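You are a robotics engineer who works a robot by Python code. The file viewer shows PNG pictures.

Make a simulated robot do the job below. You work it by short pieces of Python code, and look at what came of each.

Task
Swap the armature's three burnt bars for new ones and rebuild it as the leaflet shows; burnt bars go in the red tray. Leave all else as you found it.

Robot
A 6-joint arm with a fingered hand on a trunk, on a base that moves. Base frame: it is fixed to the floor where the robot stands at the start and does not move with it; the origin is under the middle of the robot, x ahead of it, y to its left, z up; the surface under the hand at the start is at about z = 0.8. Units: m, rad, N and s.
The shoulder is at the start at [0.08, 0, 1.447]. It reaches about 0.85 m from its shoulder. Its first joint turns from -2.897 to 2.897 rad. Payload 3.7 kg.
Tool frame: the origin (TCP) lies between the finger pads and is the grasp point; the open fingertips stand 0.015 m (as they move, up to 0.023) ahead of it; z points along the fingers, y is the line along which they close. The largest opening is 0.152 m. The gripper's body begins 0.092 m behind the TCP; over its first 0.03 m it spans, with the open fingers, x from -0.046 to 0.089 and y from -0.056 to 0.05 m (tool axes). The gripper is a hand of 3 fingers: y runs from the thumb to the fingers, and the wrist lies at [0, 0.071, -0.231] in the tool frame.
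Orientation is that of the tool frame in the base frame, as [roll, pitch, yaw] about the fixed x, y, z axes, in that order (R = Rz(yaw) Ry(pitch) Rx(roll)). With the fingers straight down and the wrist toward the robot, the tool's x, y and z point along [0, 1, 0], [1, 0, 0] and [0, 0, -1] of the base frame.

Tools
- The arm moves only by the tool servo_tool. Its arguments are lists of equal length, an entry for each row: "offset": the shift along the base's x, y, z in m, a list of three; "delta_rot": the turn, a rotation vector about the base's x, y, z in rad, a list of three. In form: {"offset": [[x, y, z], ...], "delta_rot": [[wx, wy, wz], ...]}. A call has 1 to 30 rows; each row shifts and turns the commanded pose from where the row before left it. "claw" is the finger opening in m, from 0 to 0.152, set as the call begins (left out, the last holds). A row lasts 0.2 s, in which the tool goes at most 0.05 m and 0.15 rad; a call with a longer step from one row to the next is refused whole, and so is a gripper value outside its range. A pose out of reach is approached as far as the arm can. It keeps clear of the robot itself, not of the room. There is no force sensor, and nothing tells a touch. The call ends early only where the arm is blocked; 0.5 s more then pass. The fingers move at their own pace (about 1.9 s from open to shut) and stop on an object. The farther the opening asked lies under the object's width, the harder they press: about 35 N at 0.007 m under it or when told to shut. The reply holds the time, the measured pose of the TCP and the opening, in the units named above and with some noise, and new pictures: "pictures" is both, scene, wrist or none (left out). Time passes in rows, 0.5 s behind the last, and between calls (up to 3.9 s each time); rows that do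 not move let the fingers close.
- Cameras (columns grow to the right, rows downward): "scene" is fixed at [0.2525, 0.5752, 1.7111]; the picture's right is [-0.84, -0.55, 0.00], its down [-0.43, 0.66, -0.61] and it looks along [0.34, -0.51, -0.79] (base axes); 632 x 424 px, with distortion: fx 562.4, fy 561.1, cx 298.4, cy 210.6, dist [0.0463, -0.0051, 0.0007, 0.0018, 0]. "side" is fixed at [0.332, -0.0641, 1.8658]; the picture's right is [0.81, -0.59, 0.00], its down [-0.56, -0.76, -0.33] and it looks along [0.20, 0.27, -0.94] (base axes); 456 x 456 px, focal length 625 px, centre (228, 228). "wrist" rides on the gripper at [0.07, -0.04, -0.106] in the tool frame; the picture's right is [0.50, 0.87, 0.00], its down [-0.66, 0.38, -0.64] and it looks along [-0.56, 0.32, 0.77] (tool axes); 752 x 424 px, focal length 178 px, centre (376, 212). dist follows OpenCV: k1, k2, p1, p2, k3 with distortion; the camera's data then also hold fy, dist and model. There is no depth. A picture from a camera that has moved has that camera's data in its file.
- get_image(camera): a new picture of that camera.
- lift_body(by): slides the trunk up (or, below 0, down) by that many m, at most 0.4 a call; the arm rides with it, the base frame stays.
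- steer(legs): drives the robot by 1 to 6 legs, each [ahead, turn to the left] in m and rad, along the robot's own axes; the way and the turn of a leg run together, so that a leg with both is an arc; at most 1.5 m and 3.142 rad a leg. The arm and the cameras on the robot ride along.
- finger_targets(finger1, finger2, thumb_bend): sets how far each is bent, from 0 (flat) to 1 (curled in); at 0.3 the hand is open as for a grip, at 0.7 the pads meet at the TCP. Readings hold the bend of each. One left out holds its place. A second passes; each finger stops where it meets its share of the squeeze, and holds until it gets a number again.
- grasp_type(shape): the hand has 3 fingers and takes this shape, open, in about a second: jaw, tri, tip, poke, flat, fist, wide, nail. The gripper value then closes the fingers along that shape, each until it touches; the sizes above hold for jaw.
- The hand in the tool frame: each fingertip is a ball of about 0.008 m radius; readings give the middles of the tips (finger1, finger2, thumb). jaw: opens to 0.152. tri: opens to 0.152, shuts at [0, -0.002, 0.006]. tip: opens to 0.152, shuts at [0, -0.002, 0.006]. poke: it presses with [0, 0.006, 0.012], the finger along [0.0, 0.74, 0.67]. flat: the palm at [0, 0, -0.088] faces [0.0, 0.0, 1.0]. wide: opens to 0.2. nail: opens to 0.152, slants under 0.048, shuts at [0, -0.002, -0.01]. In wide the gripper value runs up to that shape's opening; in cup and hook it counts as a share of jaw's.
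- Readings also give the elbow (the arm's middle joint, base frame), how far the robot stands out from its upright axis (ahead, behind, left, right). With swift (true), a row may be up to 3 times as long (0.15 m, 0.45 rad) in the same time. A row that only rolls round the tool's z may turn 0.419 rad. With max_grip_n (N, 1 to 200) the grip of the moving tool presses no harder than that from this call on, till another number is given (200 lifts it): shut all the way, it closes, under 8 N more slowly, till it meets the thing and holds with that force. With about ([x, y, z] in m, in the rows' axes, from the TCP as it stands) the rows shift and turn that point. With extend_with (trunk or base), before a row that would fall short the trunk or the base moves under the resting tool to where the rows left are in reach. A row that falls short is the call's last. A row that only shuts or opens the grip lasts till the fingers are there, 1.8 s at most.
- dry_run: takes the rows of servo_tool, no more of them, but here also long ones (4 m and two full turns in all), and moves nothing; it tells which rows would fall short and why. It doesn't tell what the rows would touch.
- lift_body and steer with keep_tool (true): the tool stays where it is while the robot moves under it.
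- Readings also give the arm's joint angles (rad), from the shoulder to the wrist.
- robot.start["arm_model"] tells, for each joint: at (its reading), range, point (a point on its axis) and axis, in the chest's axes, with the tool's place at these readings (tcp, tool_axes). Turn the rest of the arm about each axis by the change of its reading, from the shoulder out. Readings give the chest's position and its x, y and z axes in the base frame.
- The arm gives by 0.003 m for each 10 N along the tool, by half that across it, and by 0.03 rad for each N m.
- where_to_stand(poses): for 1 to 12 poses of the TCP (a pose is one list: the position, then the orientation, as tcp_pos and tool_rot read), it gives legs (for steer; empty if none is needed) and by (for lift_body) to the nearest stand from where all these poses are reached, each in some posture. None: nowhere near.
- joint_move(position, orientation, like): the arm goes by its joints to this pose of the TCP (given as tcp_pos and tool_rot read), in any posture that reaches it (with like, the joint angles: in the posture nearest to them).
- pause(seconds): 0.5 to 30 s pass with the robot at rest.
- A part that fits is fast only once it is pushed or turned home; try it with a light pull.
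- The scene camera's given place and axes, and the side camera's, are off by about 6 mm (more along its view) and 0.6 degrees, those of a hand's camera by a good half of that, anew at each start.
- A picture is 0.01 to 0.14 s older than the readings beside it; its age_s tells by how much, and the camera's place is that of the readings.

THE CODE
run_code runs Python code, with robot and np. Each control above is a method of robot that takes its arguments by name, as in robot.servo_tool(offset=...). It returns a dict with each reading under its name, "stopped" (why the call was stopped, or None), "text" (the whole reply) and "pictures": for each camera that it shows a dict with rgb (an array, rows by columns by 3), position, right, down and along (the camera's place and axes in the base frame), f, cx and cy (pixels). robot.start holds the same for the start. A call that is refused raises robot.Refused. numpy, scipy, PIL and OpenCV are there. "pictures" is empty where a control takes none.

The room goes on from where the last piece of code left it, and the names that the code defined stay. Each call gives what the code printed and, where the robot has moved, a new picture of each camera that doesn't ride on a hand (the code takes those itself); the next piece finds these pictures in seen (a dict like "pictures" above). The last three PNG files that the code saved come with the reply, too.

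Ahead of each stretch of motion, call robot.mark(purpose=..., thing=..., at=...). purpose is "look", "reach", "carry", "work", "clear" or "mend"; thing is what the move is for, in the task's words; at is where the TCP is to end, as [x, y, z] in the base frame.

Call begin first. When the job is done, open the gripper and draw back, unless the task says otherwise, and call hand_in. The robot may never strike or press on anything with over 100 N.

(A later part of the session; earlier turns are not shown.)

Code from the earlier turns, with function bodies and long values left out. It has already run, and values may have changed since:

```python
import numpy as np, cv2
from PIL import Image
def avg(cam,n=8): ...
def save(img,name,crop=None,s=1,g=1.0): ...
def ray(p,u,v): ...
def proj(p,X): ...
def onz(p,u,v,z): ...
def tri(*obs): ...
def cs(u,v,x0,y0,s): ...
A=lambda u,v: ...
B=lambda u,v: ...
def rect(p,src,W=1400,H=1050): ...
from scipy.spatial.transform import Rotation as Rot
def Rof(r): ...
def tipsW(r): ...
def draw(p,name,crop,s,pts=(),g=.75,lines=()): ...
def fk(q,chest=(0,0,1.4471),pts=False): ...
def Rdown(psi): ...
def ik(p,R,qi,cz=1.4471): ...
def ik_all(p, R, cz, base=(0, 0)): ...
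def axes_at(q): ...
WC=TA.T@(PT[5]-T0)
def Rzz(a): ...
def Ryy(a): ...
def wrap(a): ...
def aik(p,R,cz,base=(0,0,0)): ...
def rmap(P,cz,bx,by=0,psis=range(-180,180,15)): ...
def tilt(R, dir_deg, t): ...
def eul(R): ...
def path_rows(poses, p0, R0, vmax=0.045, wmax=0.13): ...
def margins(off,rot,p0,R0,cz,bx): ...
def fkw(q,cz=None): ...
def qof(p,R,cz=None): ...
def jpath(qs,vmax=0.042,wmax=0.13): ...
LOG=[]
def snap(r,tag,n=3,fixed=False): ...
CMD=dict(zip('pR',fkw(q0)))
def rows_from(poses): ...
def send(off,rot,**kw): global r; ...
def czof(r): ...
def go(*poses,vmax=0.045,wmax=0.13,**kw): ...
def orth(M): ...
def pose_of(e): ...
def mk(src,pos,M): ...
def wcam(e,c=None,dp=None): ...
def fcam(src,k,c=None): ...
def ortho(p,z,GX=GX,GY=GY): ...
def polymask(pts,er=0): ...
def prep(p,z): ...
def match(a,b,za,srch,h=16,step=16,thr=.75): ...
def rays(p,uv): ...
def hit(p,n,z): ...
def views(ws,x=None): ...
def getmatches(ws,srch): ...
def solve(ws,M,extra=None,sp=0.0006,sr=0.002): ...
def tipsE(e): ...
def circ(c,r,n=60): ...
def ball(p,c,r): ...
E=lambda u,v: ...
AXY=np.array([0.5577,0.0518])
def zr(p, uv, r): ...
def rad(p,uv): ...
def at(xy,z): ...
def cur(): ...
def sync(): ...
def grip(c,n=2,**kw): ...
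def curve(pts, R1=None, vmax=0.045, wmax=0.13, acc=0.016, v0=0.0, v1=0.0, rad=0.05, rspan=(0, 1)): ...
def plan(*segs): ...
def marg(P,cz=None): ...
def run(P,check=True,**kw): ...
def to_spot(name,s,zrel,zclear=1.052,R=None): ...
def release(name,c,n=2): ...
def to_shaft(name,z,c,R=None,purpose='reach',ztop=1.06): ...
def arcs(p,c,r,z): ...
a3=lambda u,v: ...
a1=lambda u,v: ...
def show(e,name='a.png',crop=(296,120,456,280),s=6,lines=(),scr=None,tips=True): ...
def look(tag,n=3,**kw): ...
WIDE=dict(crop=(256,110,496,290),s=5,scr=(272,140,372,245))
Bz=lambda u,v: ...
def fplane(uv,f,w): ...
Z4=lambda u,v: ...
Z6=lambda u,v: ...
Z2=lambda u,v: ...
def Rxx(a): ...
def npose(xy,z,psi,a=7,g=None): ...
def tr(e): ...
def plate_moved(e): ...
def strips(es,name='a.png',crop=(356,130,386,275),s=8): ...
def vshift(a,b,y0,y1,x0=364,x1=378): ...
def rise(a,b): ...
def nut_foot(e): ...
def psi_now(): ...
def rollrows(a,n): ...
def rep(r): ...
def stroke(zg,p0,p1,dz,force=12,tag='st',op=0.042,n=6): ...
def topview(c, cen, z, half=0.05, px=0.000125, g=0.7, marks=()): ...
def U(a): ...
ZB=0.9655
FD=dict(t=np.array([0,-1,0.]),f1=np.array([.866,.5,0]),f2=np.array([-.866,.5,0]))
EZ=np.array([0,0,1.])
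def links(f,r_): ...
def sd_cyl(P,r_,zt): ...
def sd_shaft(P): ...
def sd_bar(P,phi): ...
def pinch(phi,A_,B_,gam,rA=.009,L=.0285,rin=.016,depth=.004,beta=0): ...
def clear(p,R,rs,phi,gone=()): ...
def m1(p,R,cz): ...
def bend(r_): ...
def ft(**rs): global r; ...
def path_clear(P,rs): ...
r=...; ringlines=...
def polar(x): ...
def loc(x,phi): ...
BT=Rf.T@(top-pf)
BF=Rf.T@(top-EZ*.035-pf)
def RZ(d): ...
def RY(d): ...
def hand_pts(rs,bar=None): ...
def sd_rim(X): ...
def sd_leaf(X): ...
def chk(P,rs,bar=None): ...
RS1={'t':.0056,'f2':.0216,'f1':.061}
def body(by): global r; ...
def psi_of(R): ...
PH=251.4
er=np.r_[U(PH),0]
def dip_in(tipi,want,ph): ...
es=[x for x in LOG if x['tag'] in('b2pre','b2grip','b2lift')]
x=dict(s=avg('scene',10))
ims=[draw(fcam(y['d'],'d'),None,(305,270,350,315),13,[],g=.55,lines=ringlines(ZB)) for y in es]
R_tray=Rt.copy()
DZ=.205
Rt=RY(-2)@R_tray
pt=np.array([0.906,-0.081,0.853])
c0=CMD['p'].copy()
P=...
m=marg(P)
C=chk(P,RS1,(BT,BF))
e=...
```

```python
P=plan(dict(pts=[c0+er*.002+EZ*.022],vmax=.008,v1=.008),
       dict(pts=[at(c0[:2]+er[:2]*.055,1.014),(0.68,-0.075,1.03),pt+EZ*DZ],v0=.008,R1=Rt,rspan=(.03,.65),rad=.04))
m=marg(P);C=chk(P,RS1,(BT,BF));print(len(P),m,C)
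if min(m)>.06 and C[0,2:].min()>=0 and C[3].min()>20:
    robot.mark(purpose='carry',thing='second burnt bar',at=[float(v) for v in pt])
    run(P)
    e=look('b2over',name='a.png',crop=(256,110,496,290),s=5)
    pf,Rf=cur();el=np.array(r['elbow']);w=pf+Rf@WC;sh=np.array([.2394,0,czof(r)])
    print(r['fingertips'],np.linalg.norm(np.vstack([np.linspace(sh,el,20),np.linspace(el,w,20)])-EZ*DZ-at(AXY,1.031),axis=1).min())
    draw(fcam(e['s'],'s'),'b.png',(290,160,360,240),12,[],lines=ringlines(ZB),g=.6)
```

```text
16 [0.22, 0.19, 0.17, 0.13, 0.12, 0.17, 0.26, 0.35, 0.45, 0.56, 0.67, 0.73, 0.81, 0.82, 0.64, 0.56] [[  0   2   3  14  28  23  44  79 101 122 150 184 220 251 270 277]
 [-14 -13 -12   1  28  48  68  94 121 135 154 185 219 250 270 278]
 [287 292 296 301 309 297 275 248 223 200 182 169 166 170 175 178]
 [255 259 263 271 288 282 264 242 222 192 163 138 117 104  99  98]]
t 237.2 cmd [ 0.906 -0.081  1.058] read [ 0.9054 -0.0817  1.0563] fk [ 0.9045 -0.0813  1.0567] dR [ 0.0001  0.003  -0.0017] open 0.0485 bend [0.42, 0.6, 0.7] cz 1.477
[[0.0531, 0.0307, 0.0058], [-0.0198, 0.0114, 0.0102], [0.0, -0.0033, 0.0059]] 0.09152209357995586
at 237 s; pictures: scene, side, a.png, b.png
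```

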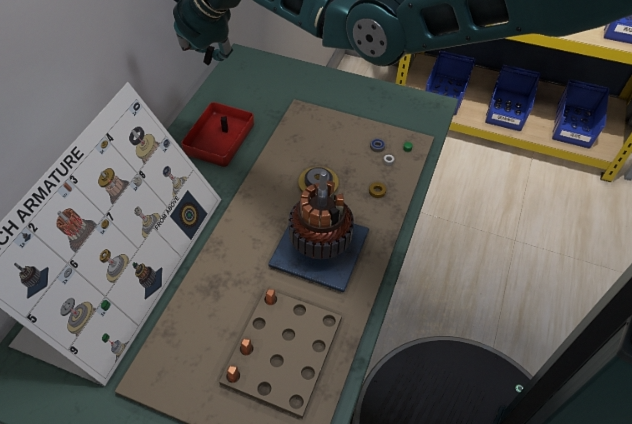

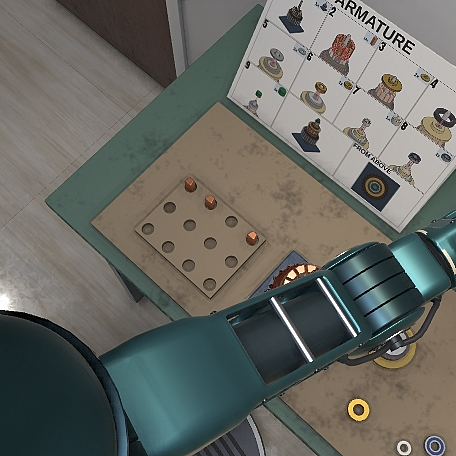

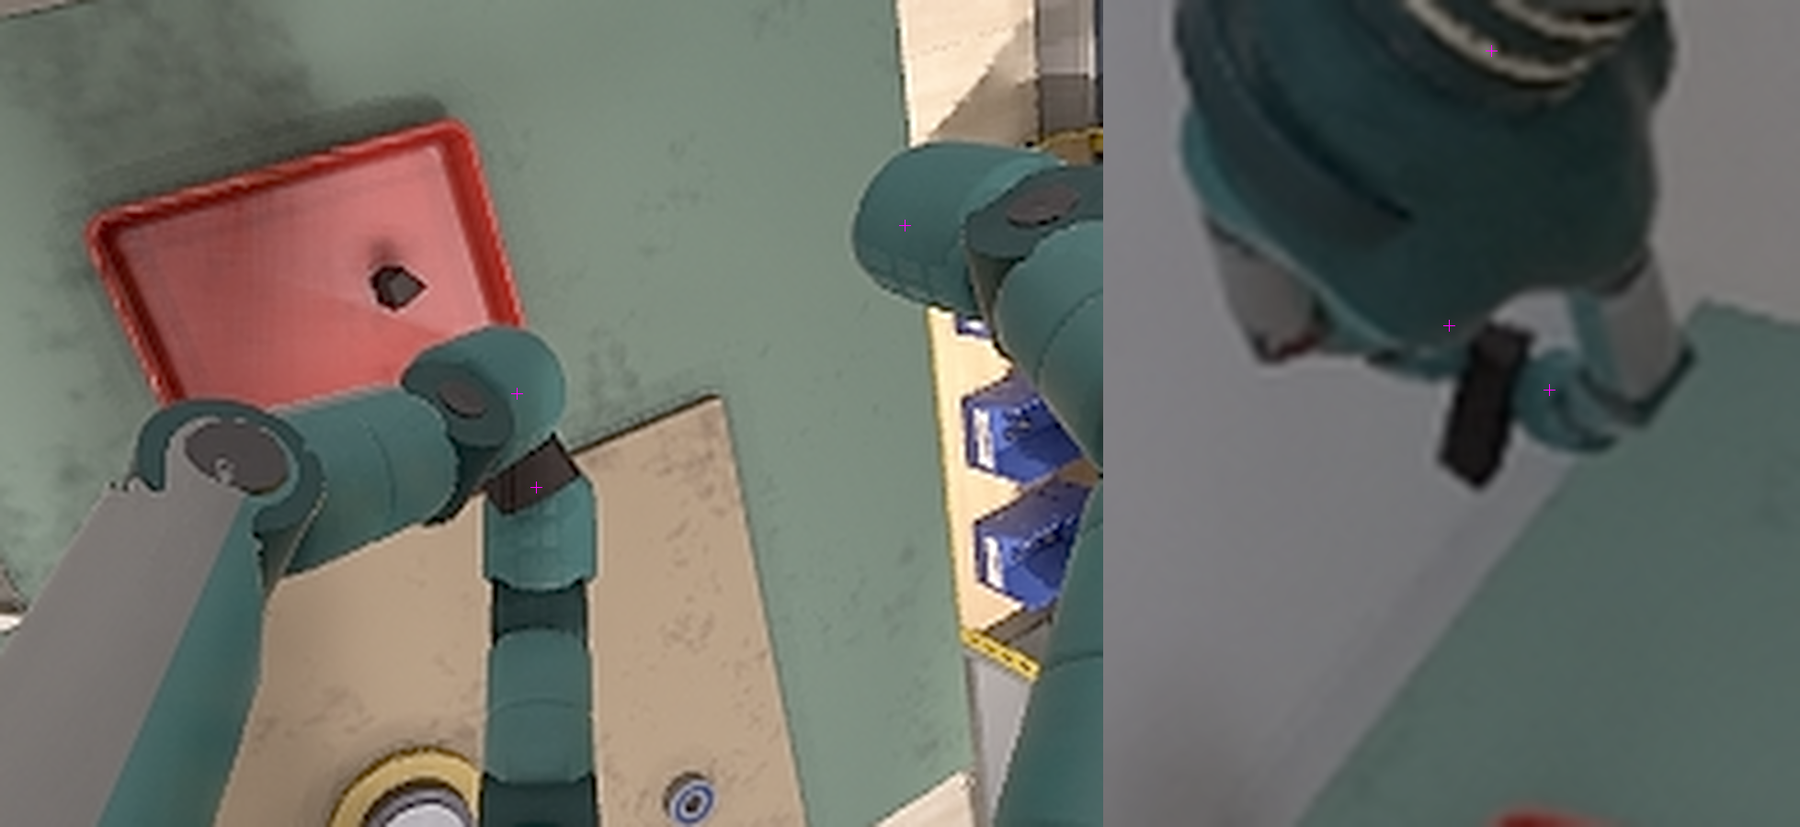

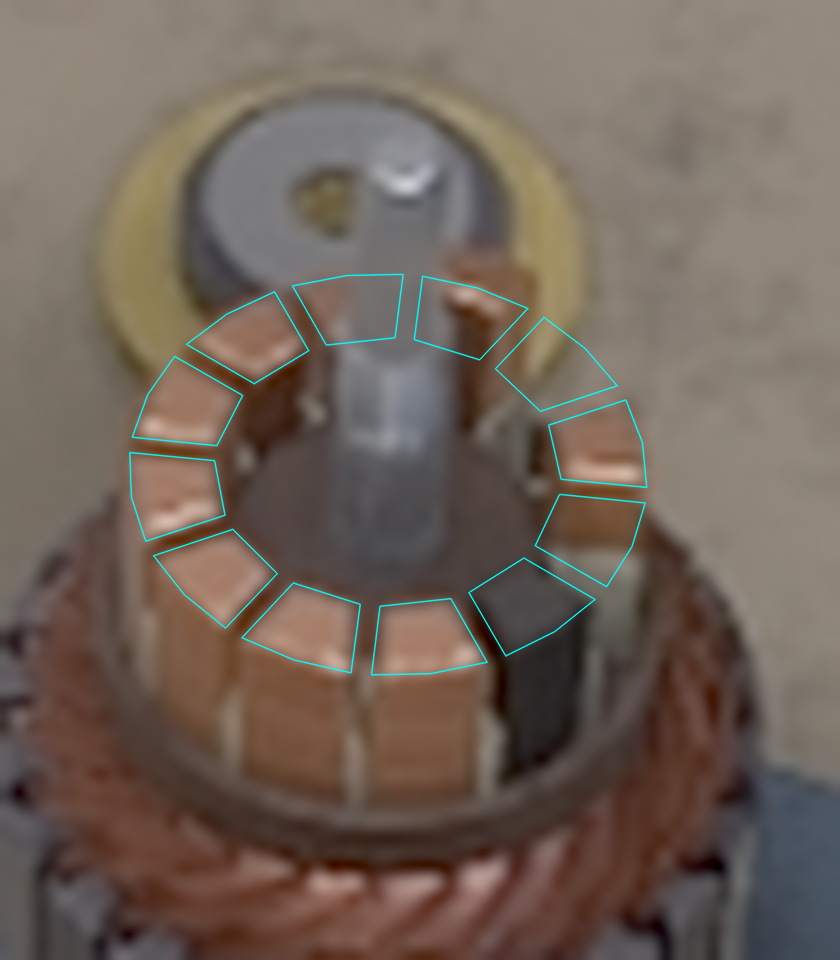

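```python
body(-DZ)
e=look('b2down',name='a.png',crop=(256,110,496,290),s=5)
print(r['fingertips'])
draw(fcam(e['d'],'d'),'b.png',(262,255,352,345),10,[],lines=ringlines(ZB),g=.6)
```

```text
t 240.1 cmd [ 0.906 -0.081  0.853] read [ 0.906  -0.0805  0.8525] fk [ 0.9053 -0.081   0.8524] dR [ 0.0019  0.001  -0.0023] open 0.0485 bend [0.42, 0.6, 0.7] cz 1.272
moved -0.205 None
[[0.0531, 0.0307, 0.0058], [-0.0198, 0.0114, 0.0102], [0.0, -0.0033, 0.0059]]
at 240 s; pictures: scene, side, a.png, b.png
```

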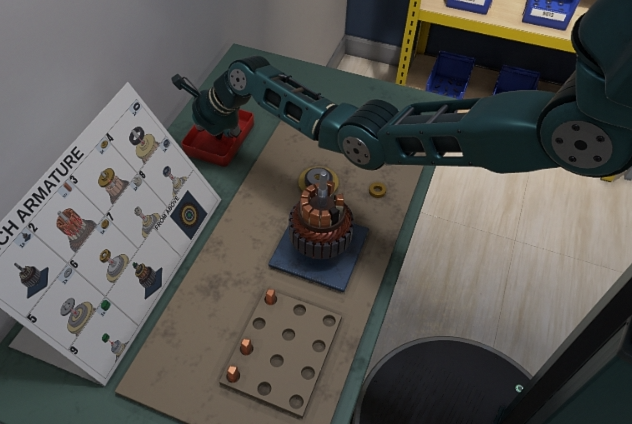

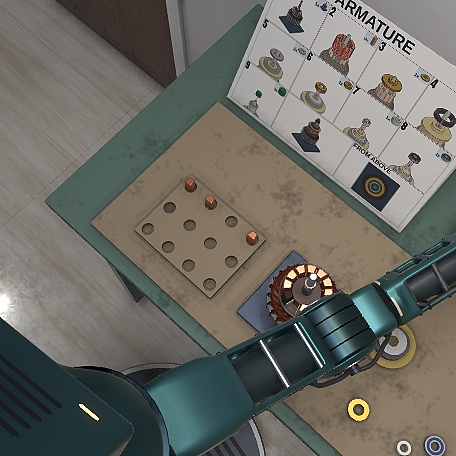

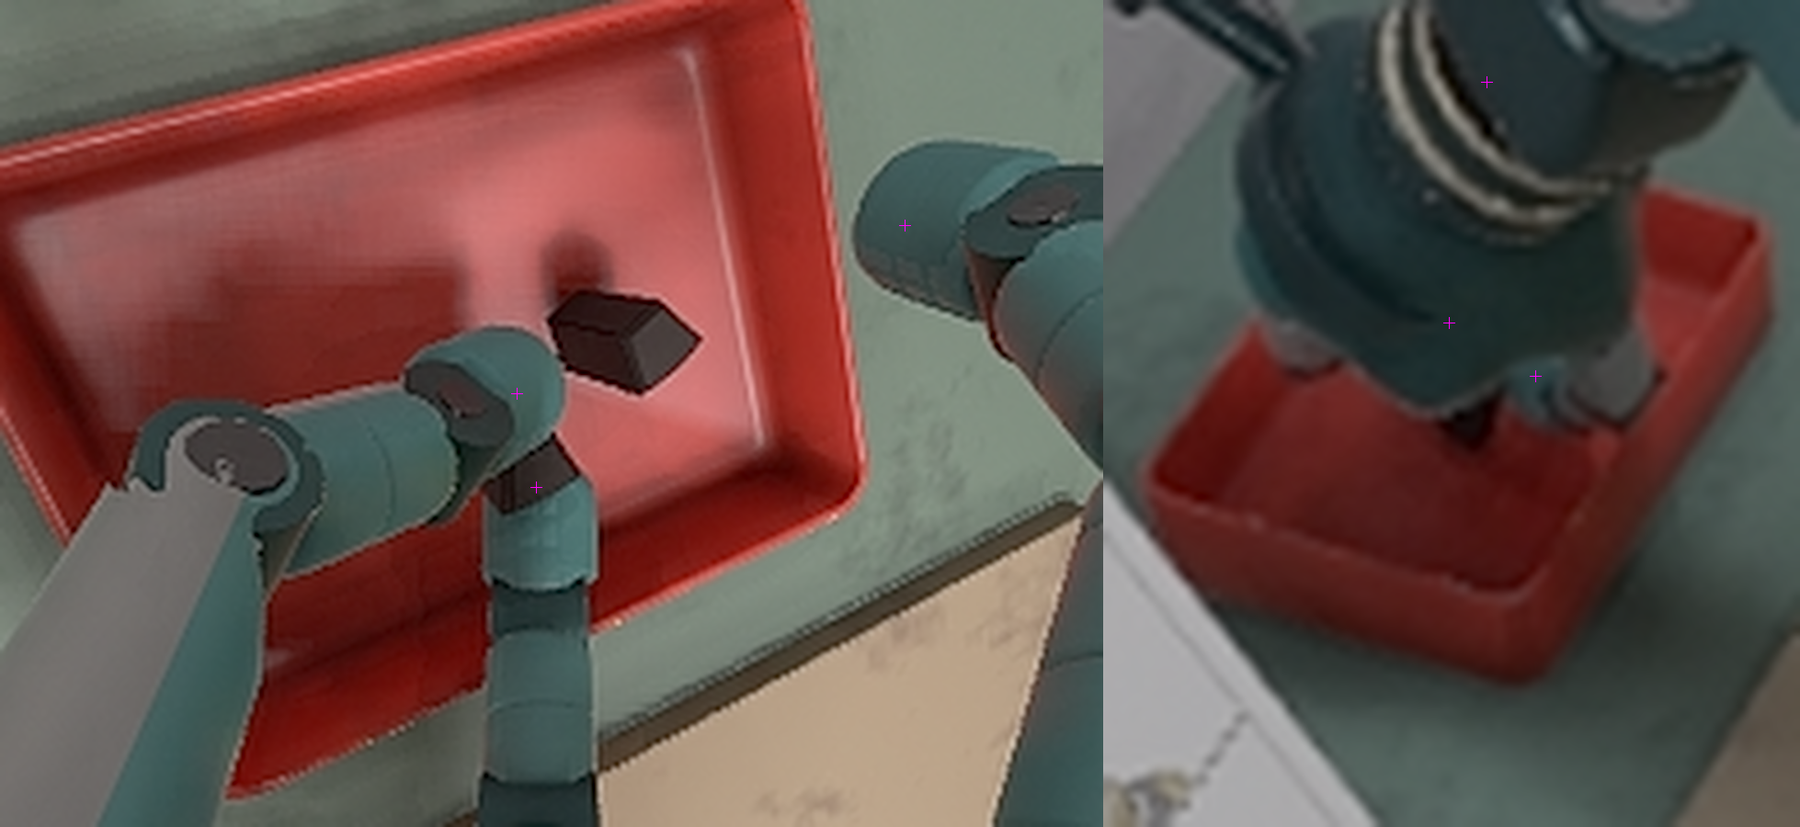

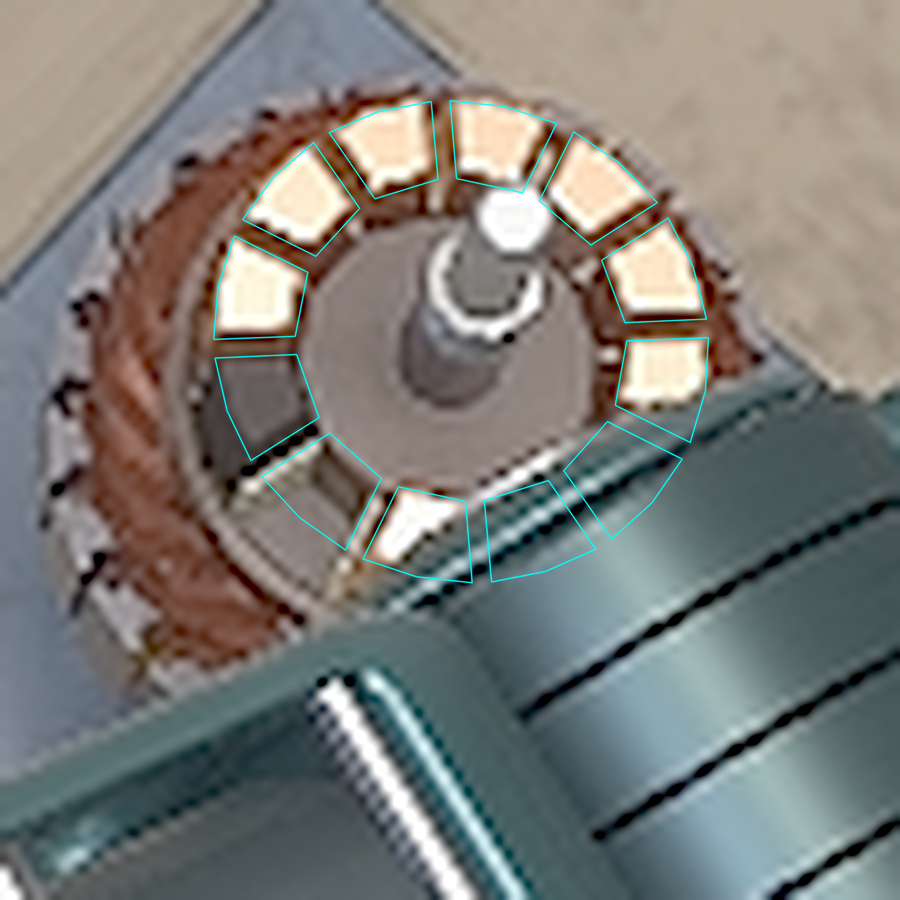

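```python
print(chk([(CMD['p']+[.002,0,-.003],CMD['R'])],{'t':.02,'f2':.027,'f1':.061}).T)
send([[0.002,0,-.003]],[[0,0,0]])
robot.mark(purpose='clear',thing='second burnt bar',at=[float(v) for v in CMD['p']+[0,0,DZ]])
ft(t=.018,f2=.026)
e=snap(r,'b2rel',2)
T=r['fingertips'];gap=np.linalg.norm(np.array(T[1])-T[2])-.016;print(gap)
body(DZ)
e=look('b2up',name='a.png',crop=(256,110,496,290),s=5)
```

```text
[[188 173   7  48]]
t 240.6 cmd [ 0.908 -0.081  0.85 ] read [ 0.9073 -0.08    0.8482] fk [ 0.9069 -0.0809  0.8484] dR [ 0.0008  0.0015 -0.0024] open 0.0485 bend [0.42, 0.6, 0.7] cz 1.272
t 241.9 cmd [ 0.908 -0.081  0.85 ] read [ 0.9102 -0.0804  0.8499] fk [ 0.9084 -0.0812  0.85  ] dR [ 0.0002  0.0005 -0.0028] open 0.0577 bend [0.42, 0.58, 0.64] cz 1.272
[[0.0531, 0.0307, 0.0058], [-0.0271, 0.015, 0.0068], [-0.0001, -0.0191, 0.0065]] None
0.027495976825449034
t 245.7 cmd [ 0.908 -0.081  1.055] read [ 0.9084 -0.0809  1.0529] fk [ 0.9068 -0.0808  1.0515] dR [ 0.0012  0.0021 -0.0027] open 0.0583 bend [0.42, 0.6, 0.64] cz 1.477
moved 0.205 None
at 246 s; pictures: scene, side, a.png
```

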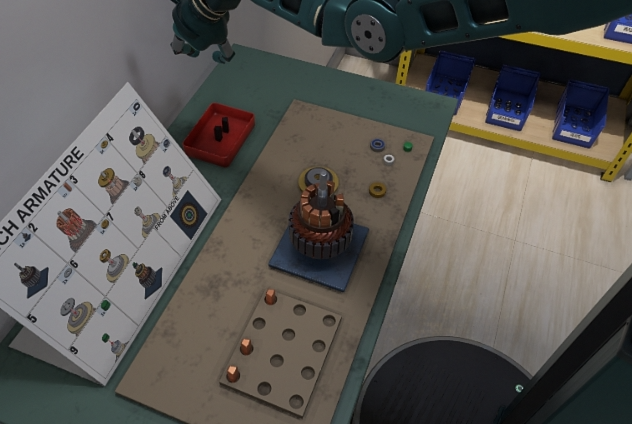

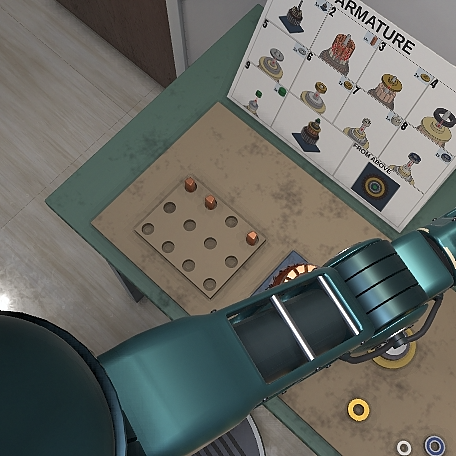

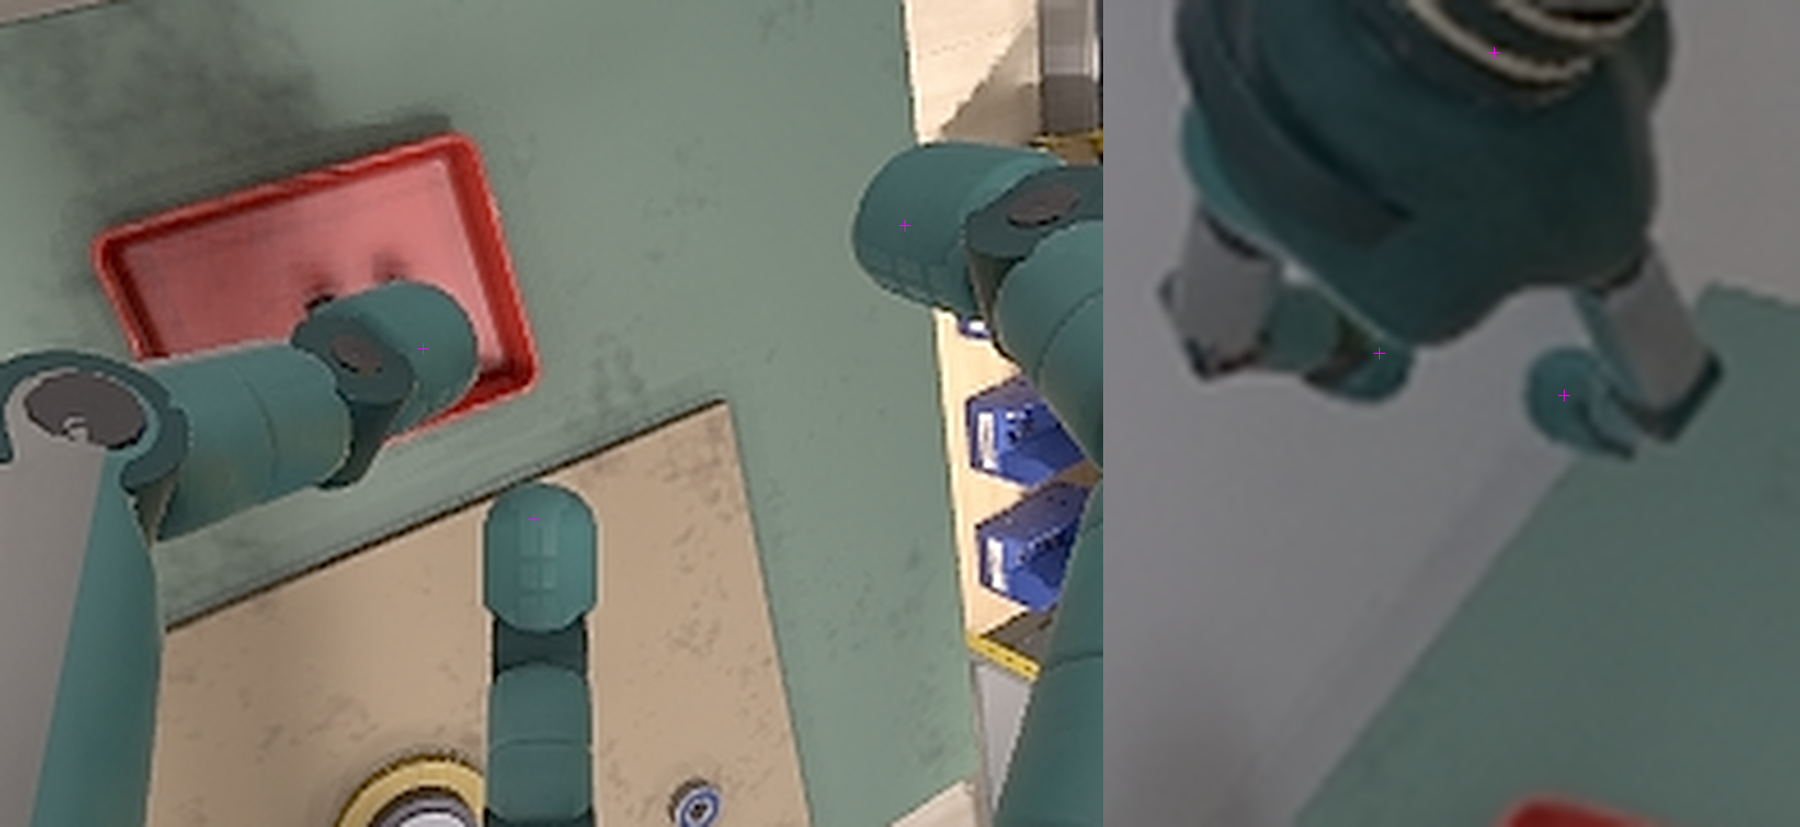

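```python
PL=281.4;el_=np.r_[U(PL),0]
Rm=Rdown(-108);tt=FD['t']*.061+EZ*.006
pm=at(AXY+U(PL)*.066,ZB-.004)-Rm@tt
robot.mark(purpose='mend',thing='good bar that leans in its slot',at=[float(v) for v in pm])
ft(t=.06,f1=.010,f2=.030)
RS3={'t':.061,'f1':.012,'f2':.032}
P=plan(dict(pts=[pm+el_*.03+[.06,0,.02],pm+el_*.015,pm],R1=Rm,rspan=(0.05,.85),rad=.05,acc=.012))
m=marg(P);C=chk(P,RS3);print(len(P),m,C)
if min(m)>.08 and C[:2].min()>=10:
    run(P)
    e=look('lean0',name='a.png',crop=(180,150,420,330),s=5,scr=(280,150,370,245),lines=ringlines(ZB))
    print([loc(x,PL) for x in tipsE(e)],r['fingertips'])
    draw(fcam(e['d'],'d'),'b.png',(262,255,352,345),10,tipsE(e),lines=ringlines(ZB),g=.6)
```

```text
t 246.9 cmd [ 0.908 -0.081  1.055] read [ 0.9086 -0.081   1.0527] fk [ 0.9067 -0.0809  1.0527] dR [ 0.0004  0.0033 -0.002 ] open 0.0691 bend [0.51, 0.58, 0.49] cz 1.477
[[0.0374, 0.0213, 0.01], [-0.0276, 0.0146, 0.0058], [-0.0002, -0.0539, 0.0077]] None
12 [0.59, 0.73, 0.8, 0.66, 0.52, 0.39, 0.28, 0.17, 0.08, 0.07, 0.08, 0.08] [[271 257 237 209 181 159 143 114  86  66  53  45]
 [267 251 228 199 172 151 131  94  62  42  28  20]
 [192 188 185 176 174 183 203 230 259 280 292 293]
 [ 83  88 101 115 135 160 188 218 245 262 269 268]]
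at 247 s; pictures: scene, side
```

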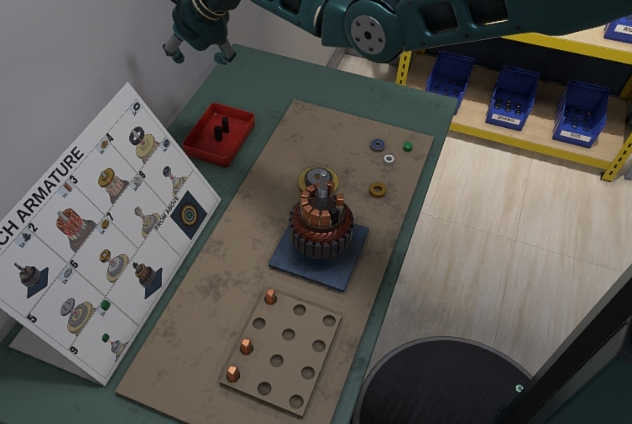

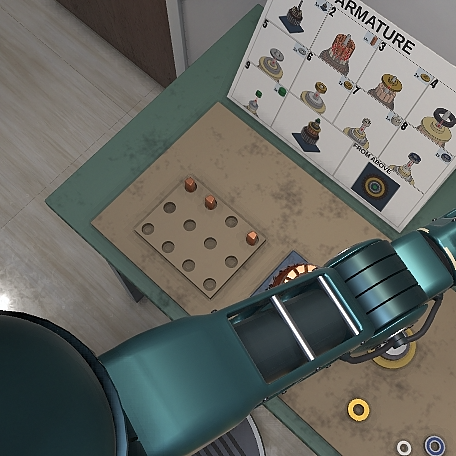

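```python
for ps in (-116,-125,-135):
    for tl in (0,10,18):
        Rm=Rot.from_rotvec(np.radians(tl)*np.r_[U(PL+90),0]).as_matrix()@Rdown(ps);pm=at(AXY+U(PL)*.066,ZB-.004)-Rm@tt
        print(ps,tl,np.round(Rm[:,2],2),m1(pm,Rm,1.477),m1(pm-el_*.035+EZ*.02,Rm,1.477),chk([(pm-el_*.022,Rm),(pm-el_*.036+EZ*.012,Rm)],RS3)[:2].T.tolist())
```

```text
-116 0 [ 0.  0. -1.] (0.16, 1.8) (0.16, 1.9) [[23, -1], [9, 0]]
-116 10 [-0.03  0.17 -0.98] (0.12, 1.8) (0.12, 1.9) [[28, -1], [14, 0]]
-116 18 [-0.06  0.3  -0.95] (0.09, 1.8) (0.1, 1.9) [[28, -1], [14, 0]]
-125 0 [ 0.  0. -1.] (0.26, 1.9) (0.26, 2.1) [[24, -1], [10, 0]]
-125 10 [-0.03  0.17 -0.98] (0.2, 1.9) (0.21, 2.0) [[28, -1], [14, 0]]
-125 18 [-0.06  0.3  -0.95] (0.16, 1.9) (0.18, 2.0) [[28, -1], [14, 0]]
-135 0 [ 0.  0. -1.] (0.37, 2.1) (0.37, 2.2) [[24, -1], [10, 0]]
-135 10 [-0.03  0.17 -0.98] (0.3, 2.1) (0.31, 2.2) [[28, -1], [14, 0]]
-135 18 [-0.06  0.3  -0.95] (0.25, 2.1) (0.26, 2.2) [[28, -1], [14, 0]]
at 247 s; pictures: none, as the robot has not moved
```

```python
Rm=Rot.from_rotvec(np.radians(10)*np.r_[U(PL+90),0]).as_matrix()@Rdown(-125);pm=at(AXY+U(PL)*.064,ZB-.004)-Rm@tt
robot.mark(purpose='mend',thing='good bar that leans in its slot',at=[float(v) for v in pm])
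P=plan(dict(pts=[pm+el_*.03+[.06,0,.02],pm+el_*.015,pm],R1=Rm,rspan=(0.05,.85),rad=.05,acc=.012))
m=marg(P);C=chk(P,RS3);print(len(P),m,C)
if min(m)>.08 and C[:2].min()>=10:
    run(P)
    e=look('lean0',name='a.png',crop=(180,150,420,330),s=5,scr=(280,150,370,245),lines=ringlines(ZB))
    print([loc(x,PL) for x in tipsE(e)],r['fingertips'])
    draw(fcam(e['d'],'d'),'b.png',(262,255,352,345),10,tipsE(e),lines=ringlines(ZB),g=.6)
```

```text
13 [0.59, 0.72, 0.84, 0.72, 0.6, 0.5, 0.41, 0.33, 0.25, 0.2, 0.19, 0.19, 0.2] [[271 257 241 212 181 155 136 125 111  85  68  55  48]
 [268 253 230 201 172 147 127 109  84  57  39  26  19]
 [192 188 184 179 174 179 192 212 238 263 282 292 294]
 [ 83  87  98 110 126 147 171 198 225 248 262 269 268]]
t 249.8 cmd [ 0.5354 -0.0613  0.9601] read [ 0.5353 -0.0624  0.9581] fk [ 0.5337 -0.0619  0.9584] dR [-0.0024  0.0007  0.0005] open 0.0538 bend [0.68, 0.58, 0.43] cz 1.477
[array([116.9, -42.5, -15.1]), array([ 96. , -75.6, -11.1]), array([63. , -1.4, -5.6])] [[0.0107, 0.0053, 0.0061], [-0.0276, 0.0146, 0.0058], [-0.0006, -0.0622, 0.006]]
at 250 s; pictures: scene, side, a.png, b.png
```

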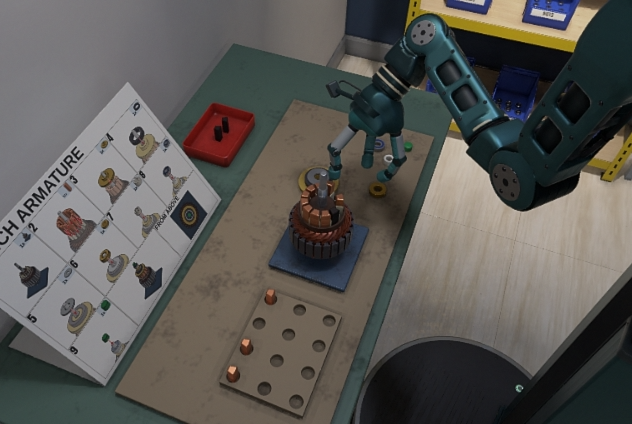

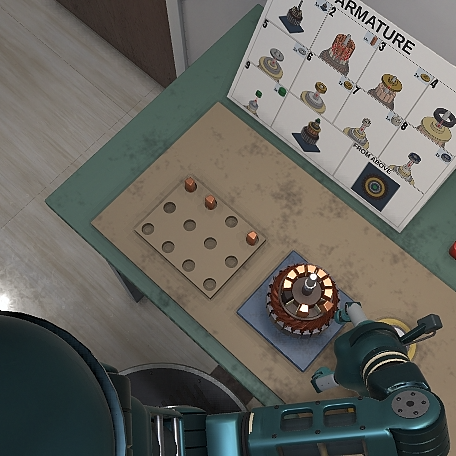

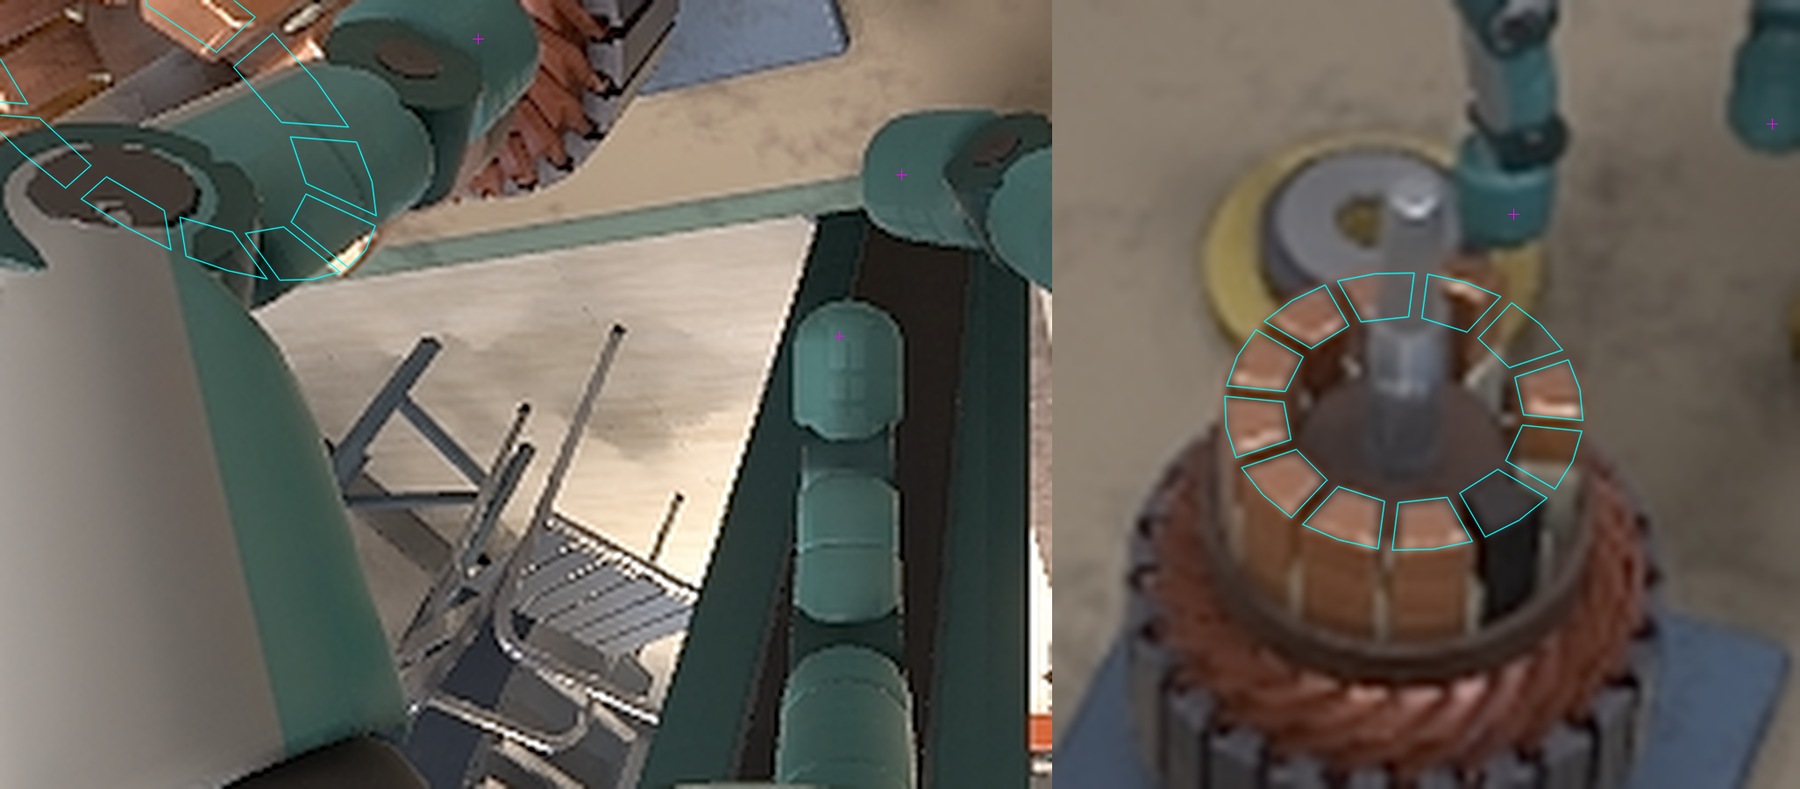

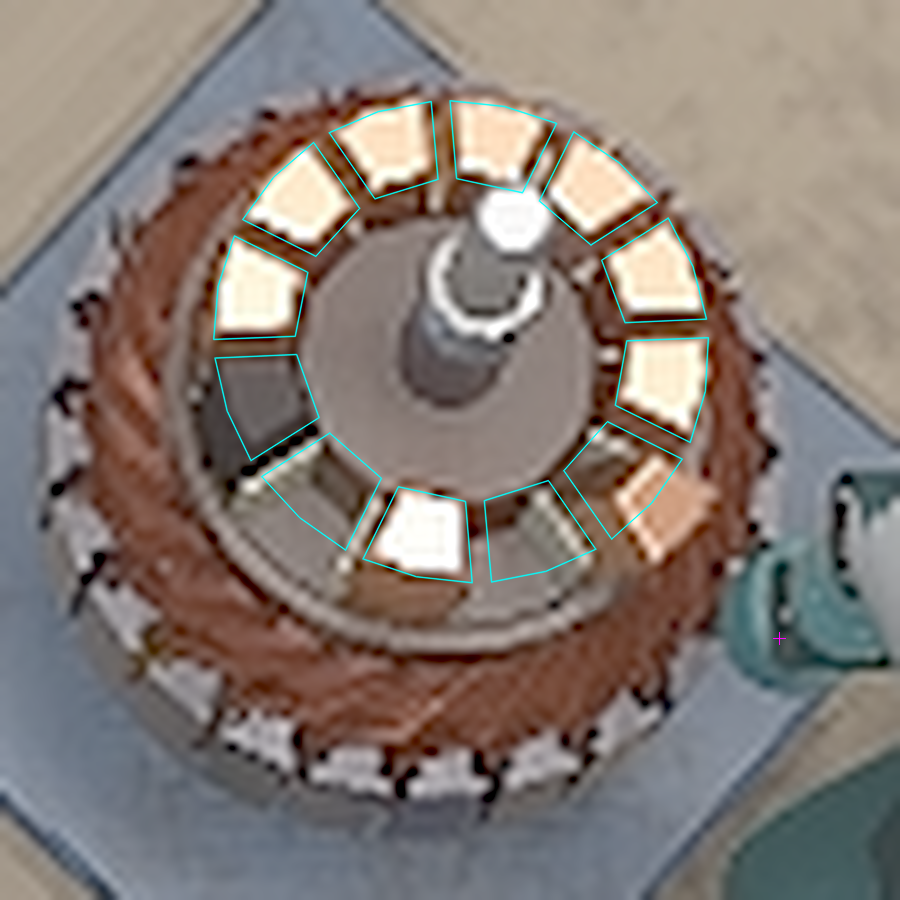

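```python
def vloc(dl,ph): dl=np.array(dl)/1e3;return np.r_[U(ph)*dl[0]+U(ph+90)*dl[1],dl[2]]
d=vloc(np.array([45.2,0,-5])-loc(tipsE(e)[2],PL),PL)
run(plan(dict(pts=[CMD['p']+d],vmax=.005,acc=.003)))
e=look('lean1',name='a.png',crop=(180,100,420,280),s=5,scr=(280,150,370,245),lines=ringlines(ZB))
print([loc(x,PL) for x in tipsE(e)],r['fingertips'],CMD['p']-cur()[0])
_=draw(fcam(e['d'],'d'),'b.png',(262,255,352,345),10,tipsE(e),lines=ringlines(ZB),g=.6)
```

```text
t 251.3 cmd [ 0.5333 -0.0436  0.9607] read [ 0.5333 -0.0452  0.9598] fk [ 0.5323 -0.0451  0.9596] dR [-0.003  -0.001   0.0011] open 0.0538 bend [0.68, 0.58, 0.43] cz 1.477
[array([100.1, -40.5, -13.8]), array([ 79.2, -73.7,  -9.9]), array([46.2,  0.5, -4.4])] [[0.0107, 0.0053, 0.0061], [-0.0276, 0.0146, 0.0058], [-0.0006, -0.0622, 0.006]] [0.001  0.0015 0.0011]
at 251 s; pictures: scene, side, a.png, b.png
```

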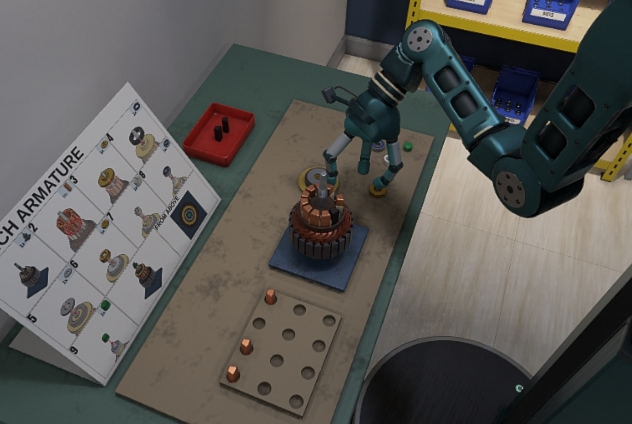

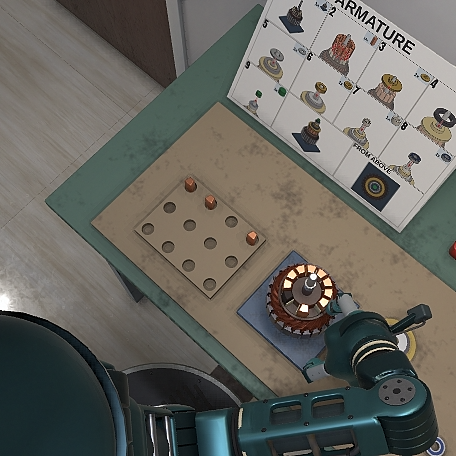

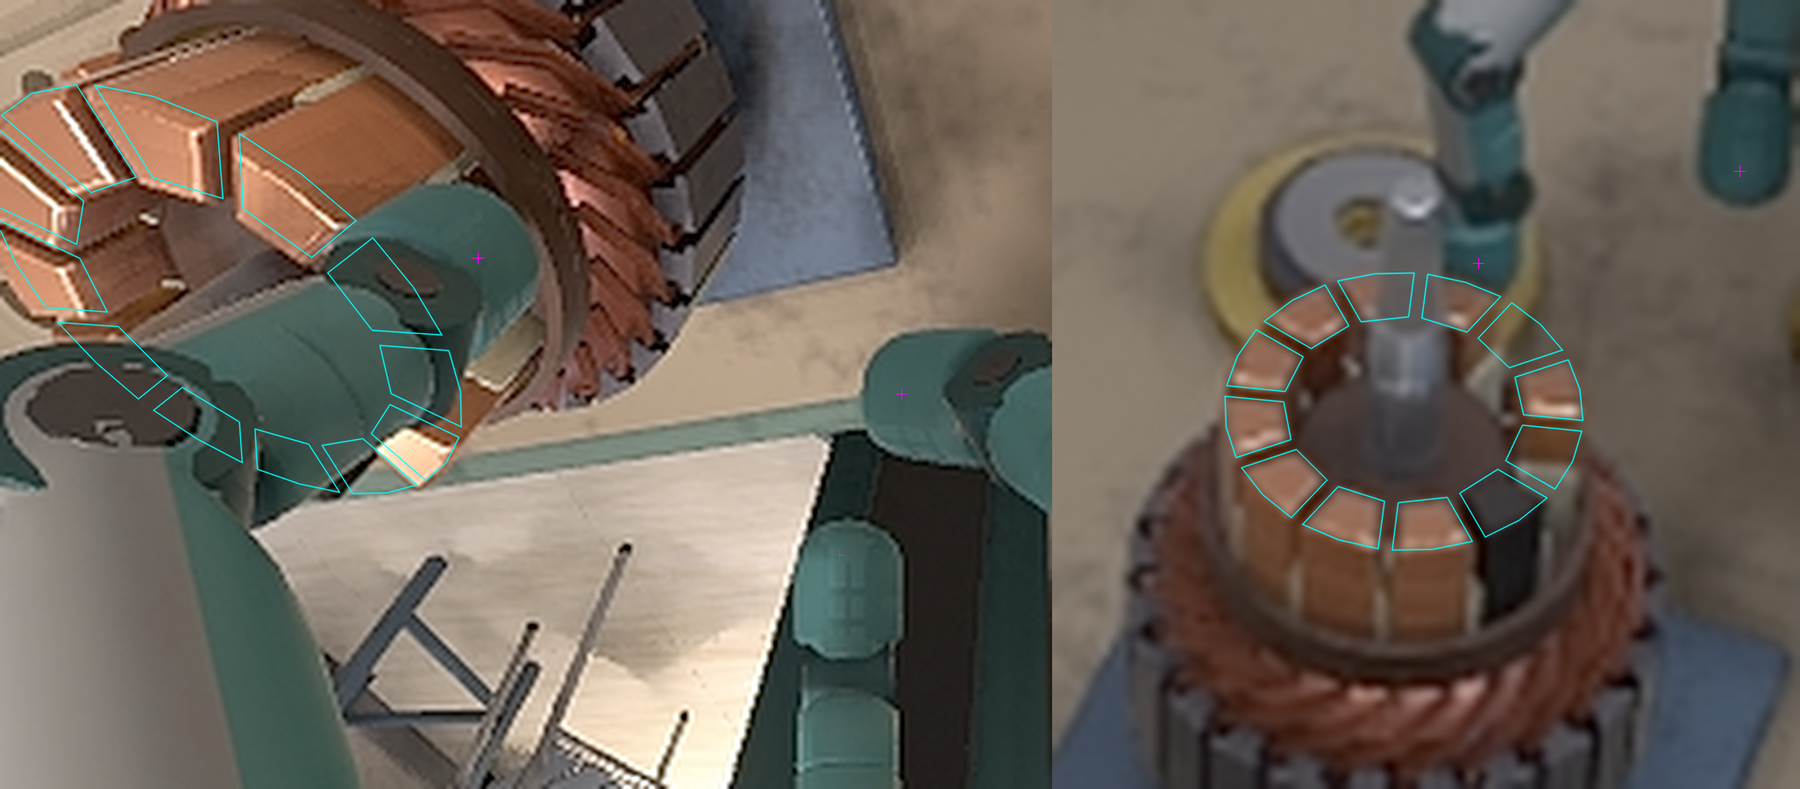

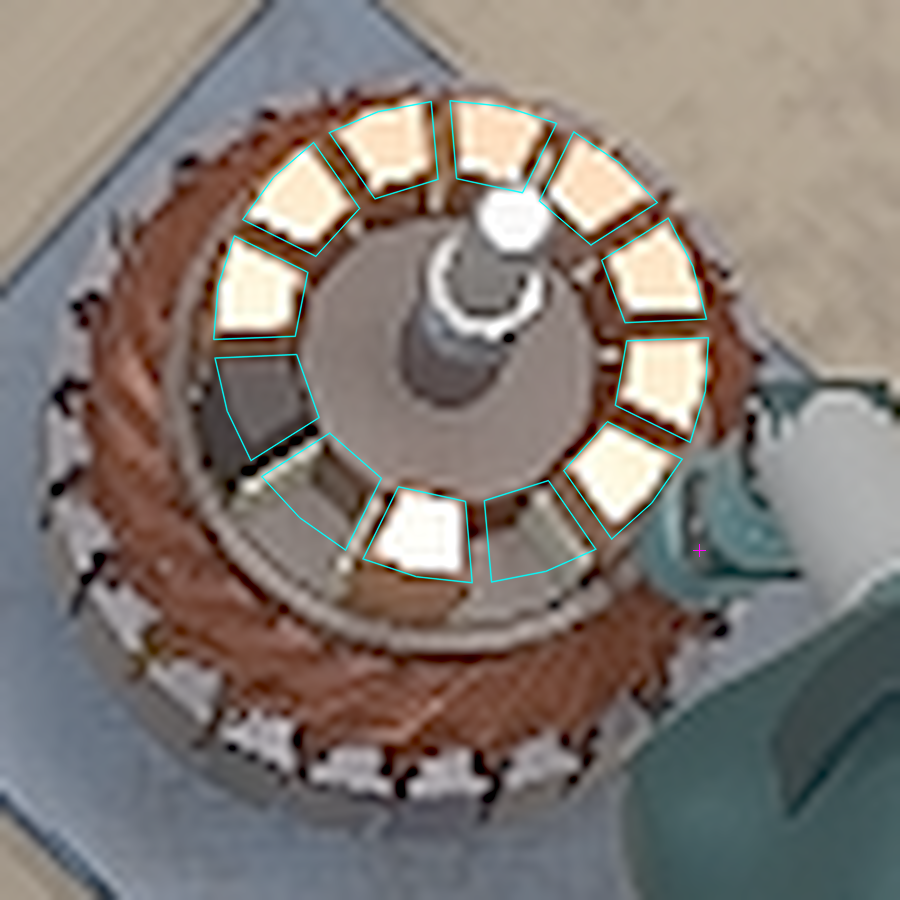

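```python
l0=loc(tipsE(e)[2],PL)-np.array([1.0,0,0]);c0=CMD['p'].copy()
W=lambda v:c0+vloc(np.array(v)-l0,PL)
P1=plan(dict(pts=[W((49,0,15)),W((30.5,0,15)),W((30.5,0,9))],vmax=.012,acc=.008,rad=.008,v1=.004),dict(pts=[W((30.5,0,4))],vmax=.003,v0=.003))
print(len(P1),marg(P1),chk(P1,RS3)[:2])
PH=161.4;er=np.r_[U(PH),0]
p,R,rs=pinch(PH,'f1','f2',27,.012,beta=8,depth=.004,rin=.0165);pre=p+er*.005+EZ*.017
keep=dict(CMD);CMD['p'],CMD['R']=P1[-1]
P2=plan(dict(pts=[W((38,0,34)),(0.475,-0.035,0.995),pre+np.array([-.05,.005,.012]),pre],R1=R,rspan=(0.1,.85),rad=.03,acc=.012))
CMD.update(keep)
print(p,len(P2),marg(P2),chk(P2,RS3)[:2])
```

```text
7 [0.22, 0.2, 0.19, 0.21, 0.22, 0.23, 0.24] [[31 33 28 18 16 16 16]
 [ 2  7  9  7  2 -1 -3]]
[0.5334 0.0642 0.9689] 9 [0.22, 0.17, 0.12, 0.12, 0.23, 0.36, 0.42, 0.45, 0.45] [[17 21 27 38 43 49 25  9  3]
 [ 3 19 29 35 42 30 11  7  5]]
at 251 s; pictures: none, as the robot has not moved
```

```python
robot.mark(purpose='mend',thing='good bar that leaned in its slot',at=[float(v) for v in P1[-1][0]])
run(P1);e=snap(r,'lean2',2,fixed=True);print([loc(x,PL) for x in tipsE(e)][2],r['fingertips'],CMD['p']-cur()[0])
robot.mark(purpose='reach',thing='third burnt bar',at=[float(v) for v in p])
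run(P2)
e=look('b3pre',name='a.png',lines=ringlines(ZB),crop=(276,110,516,290),s=5,scr=(272,140,372,245))
print([loc(x,PH) for x in tipsE(e)],r['fingertips'])
_=draw(fcam(e['d'],'d'),'b.png',(262,255,352,345),10,tipsE(e),lines=ringlines(ZB),g=.6)
```

```text
t 253.1 cmd [ 0.5299 -0.0293  0.9691] read [ 0.53   -0.0287  0.9708] fk [ 0.5293 -0.0286  0.97  ] dR [ 0.0072 -0.0095  0.0022] open 0.0554 bend [0.68, 0.58, 0.43] cz 1.477
[29.3  1.3  6.4] [[0.0107, 0.0053, 0.0061], [-0.0276, 0.0146, 0.0058], [-0.0003, -0.0626, 0.0064]] [ 0.0006 -0.0006 -0.0009]
t 255.4 cmd [0.5286 0.0657 0.9859] read [0.5283 0.0655 0.9847] fk [0.5279 0.0653 0.985 ] dR [-0.003  -0.0003 -0.0044] open 0.0536 bend [0.68, 0.58, 0.43] cz 1.477
[array([21.7,  0.1, 12.4]), array([60.4,  3.1,  5.6]), array([ 26.7, -61.3,  42.9])] [[0.0107, 0.0053, 0.0061], [-0.0276, 0.0146, 0.0058], [-0.0005, -0.0625, 0.0062]]
at 255 s; pictures: scene, side, a.png, b.png
```

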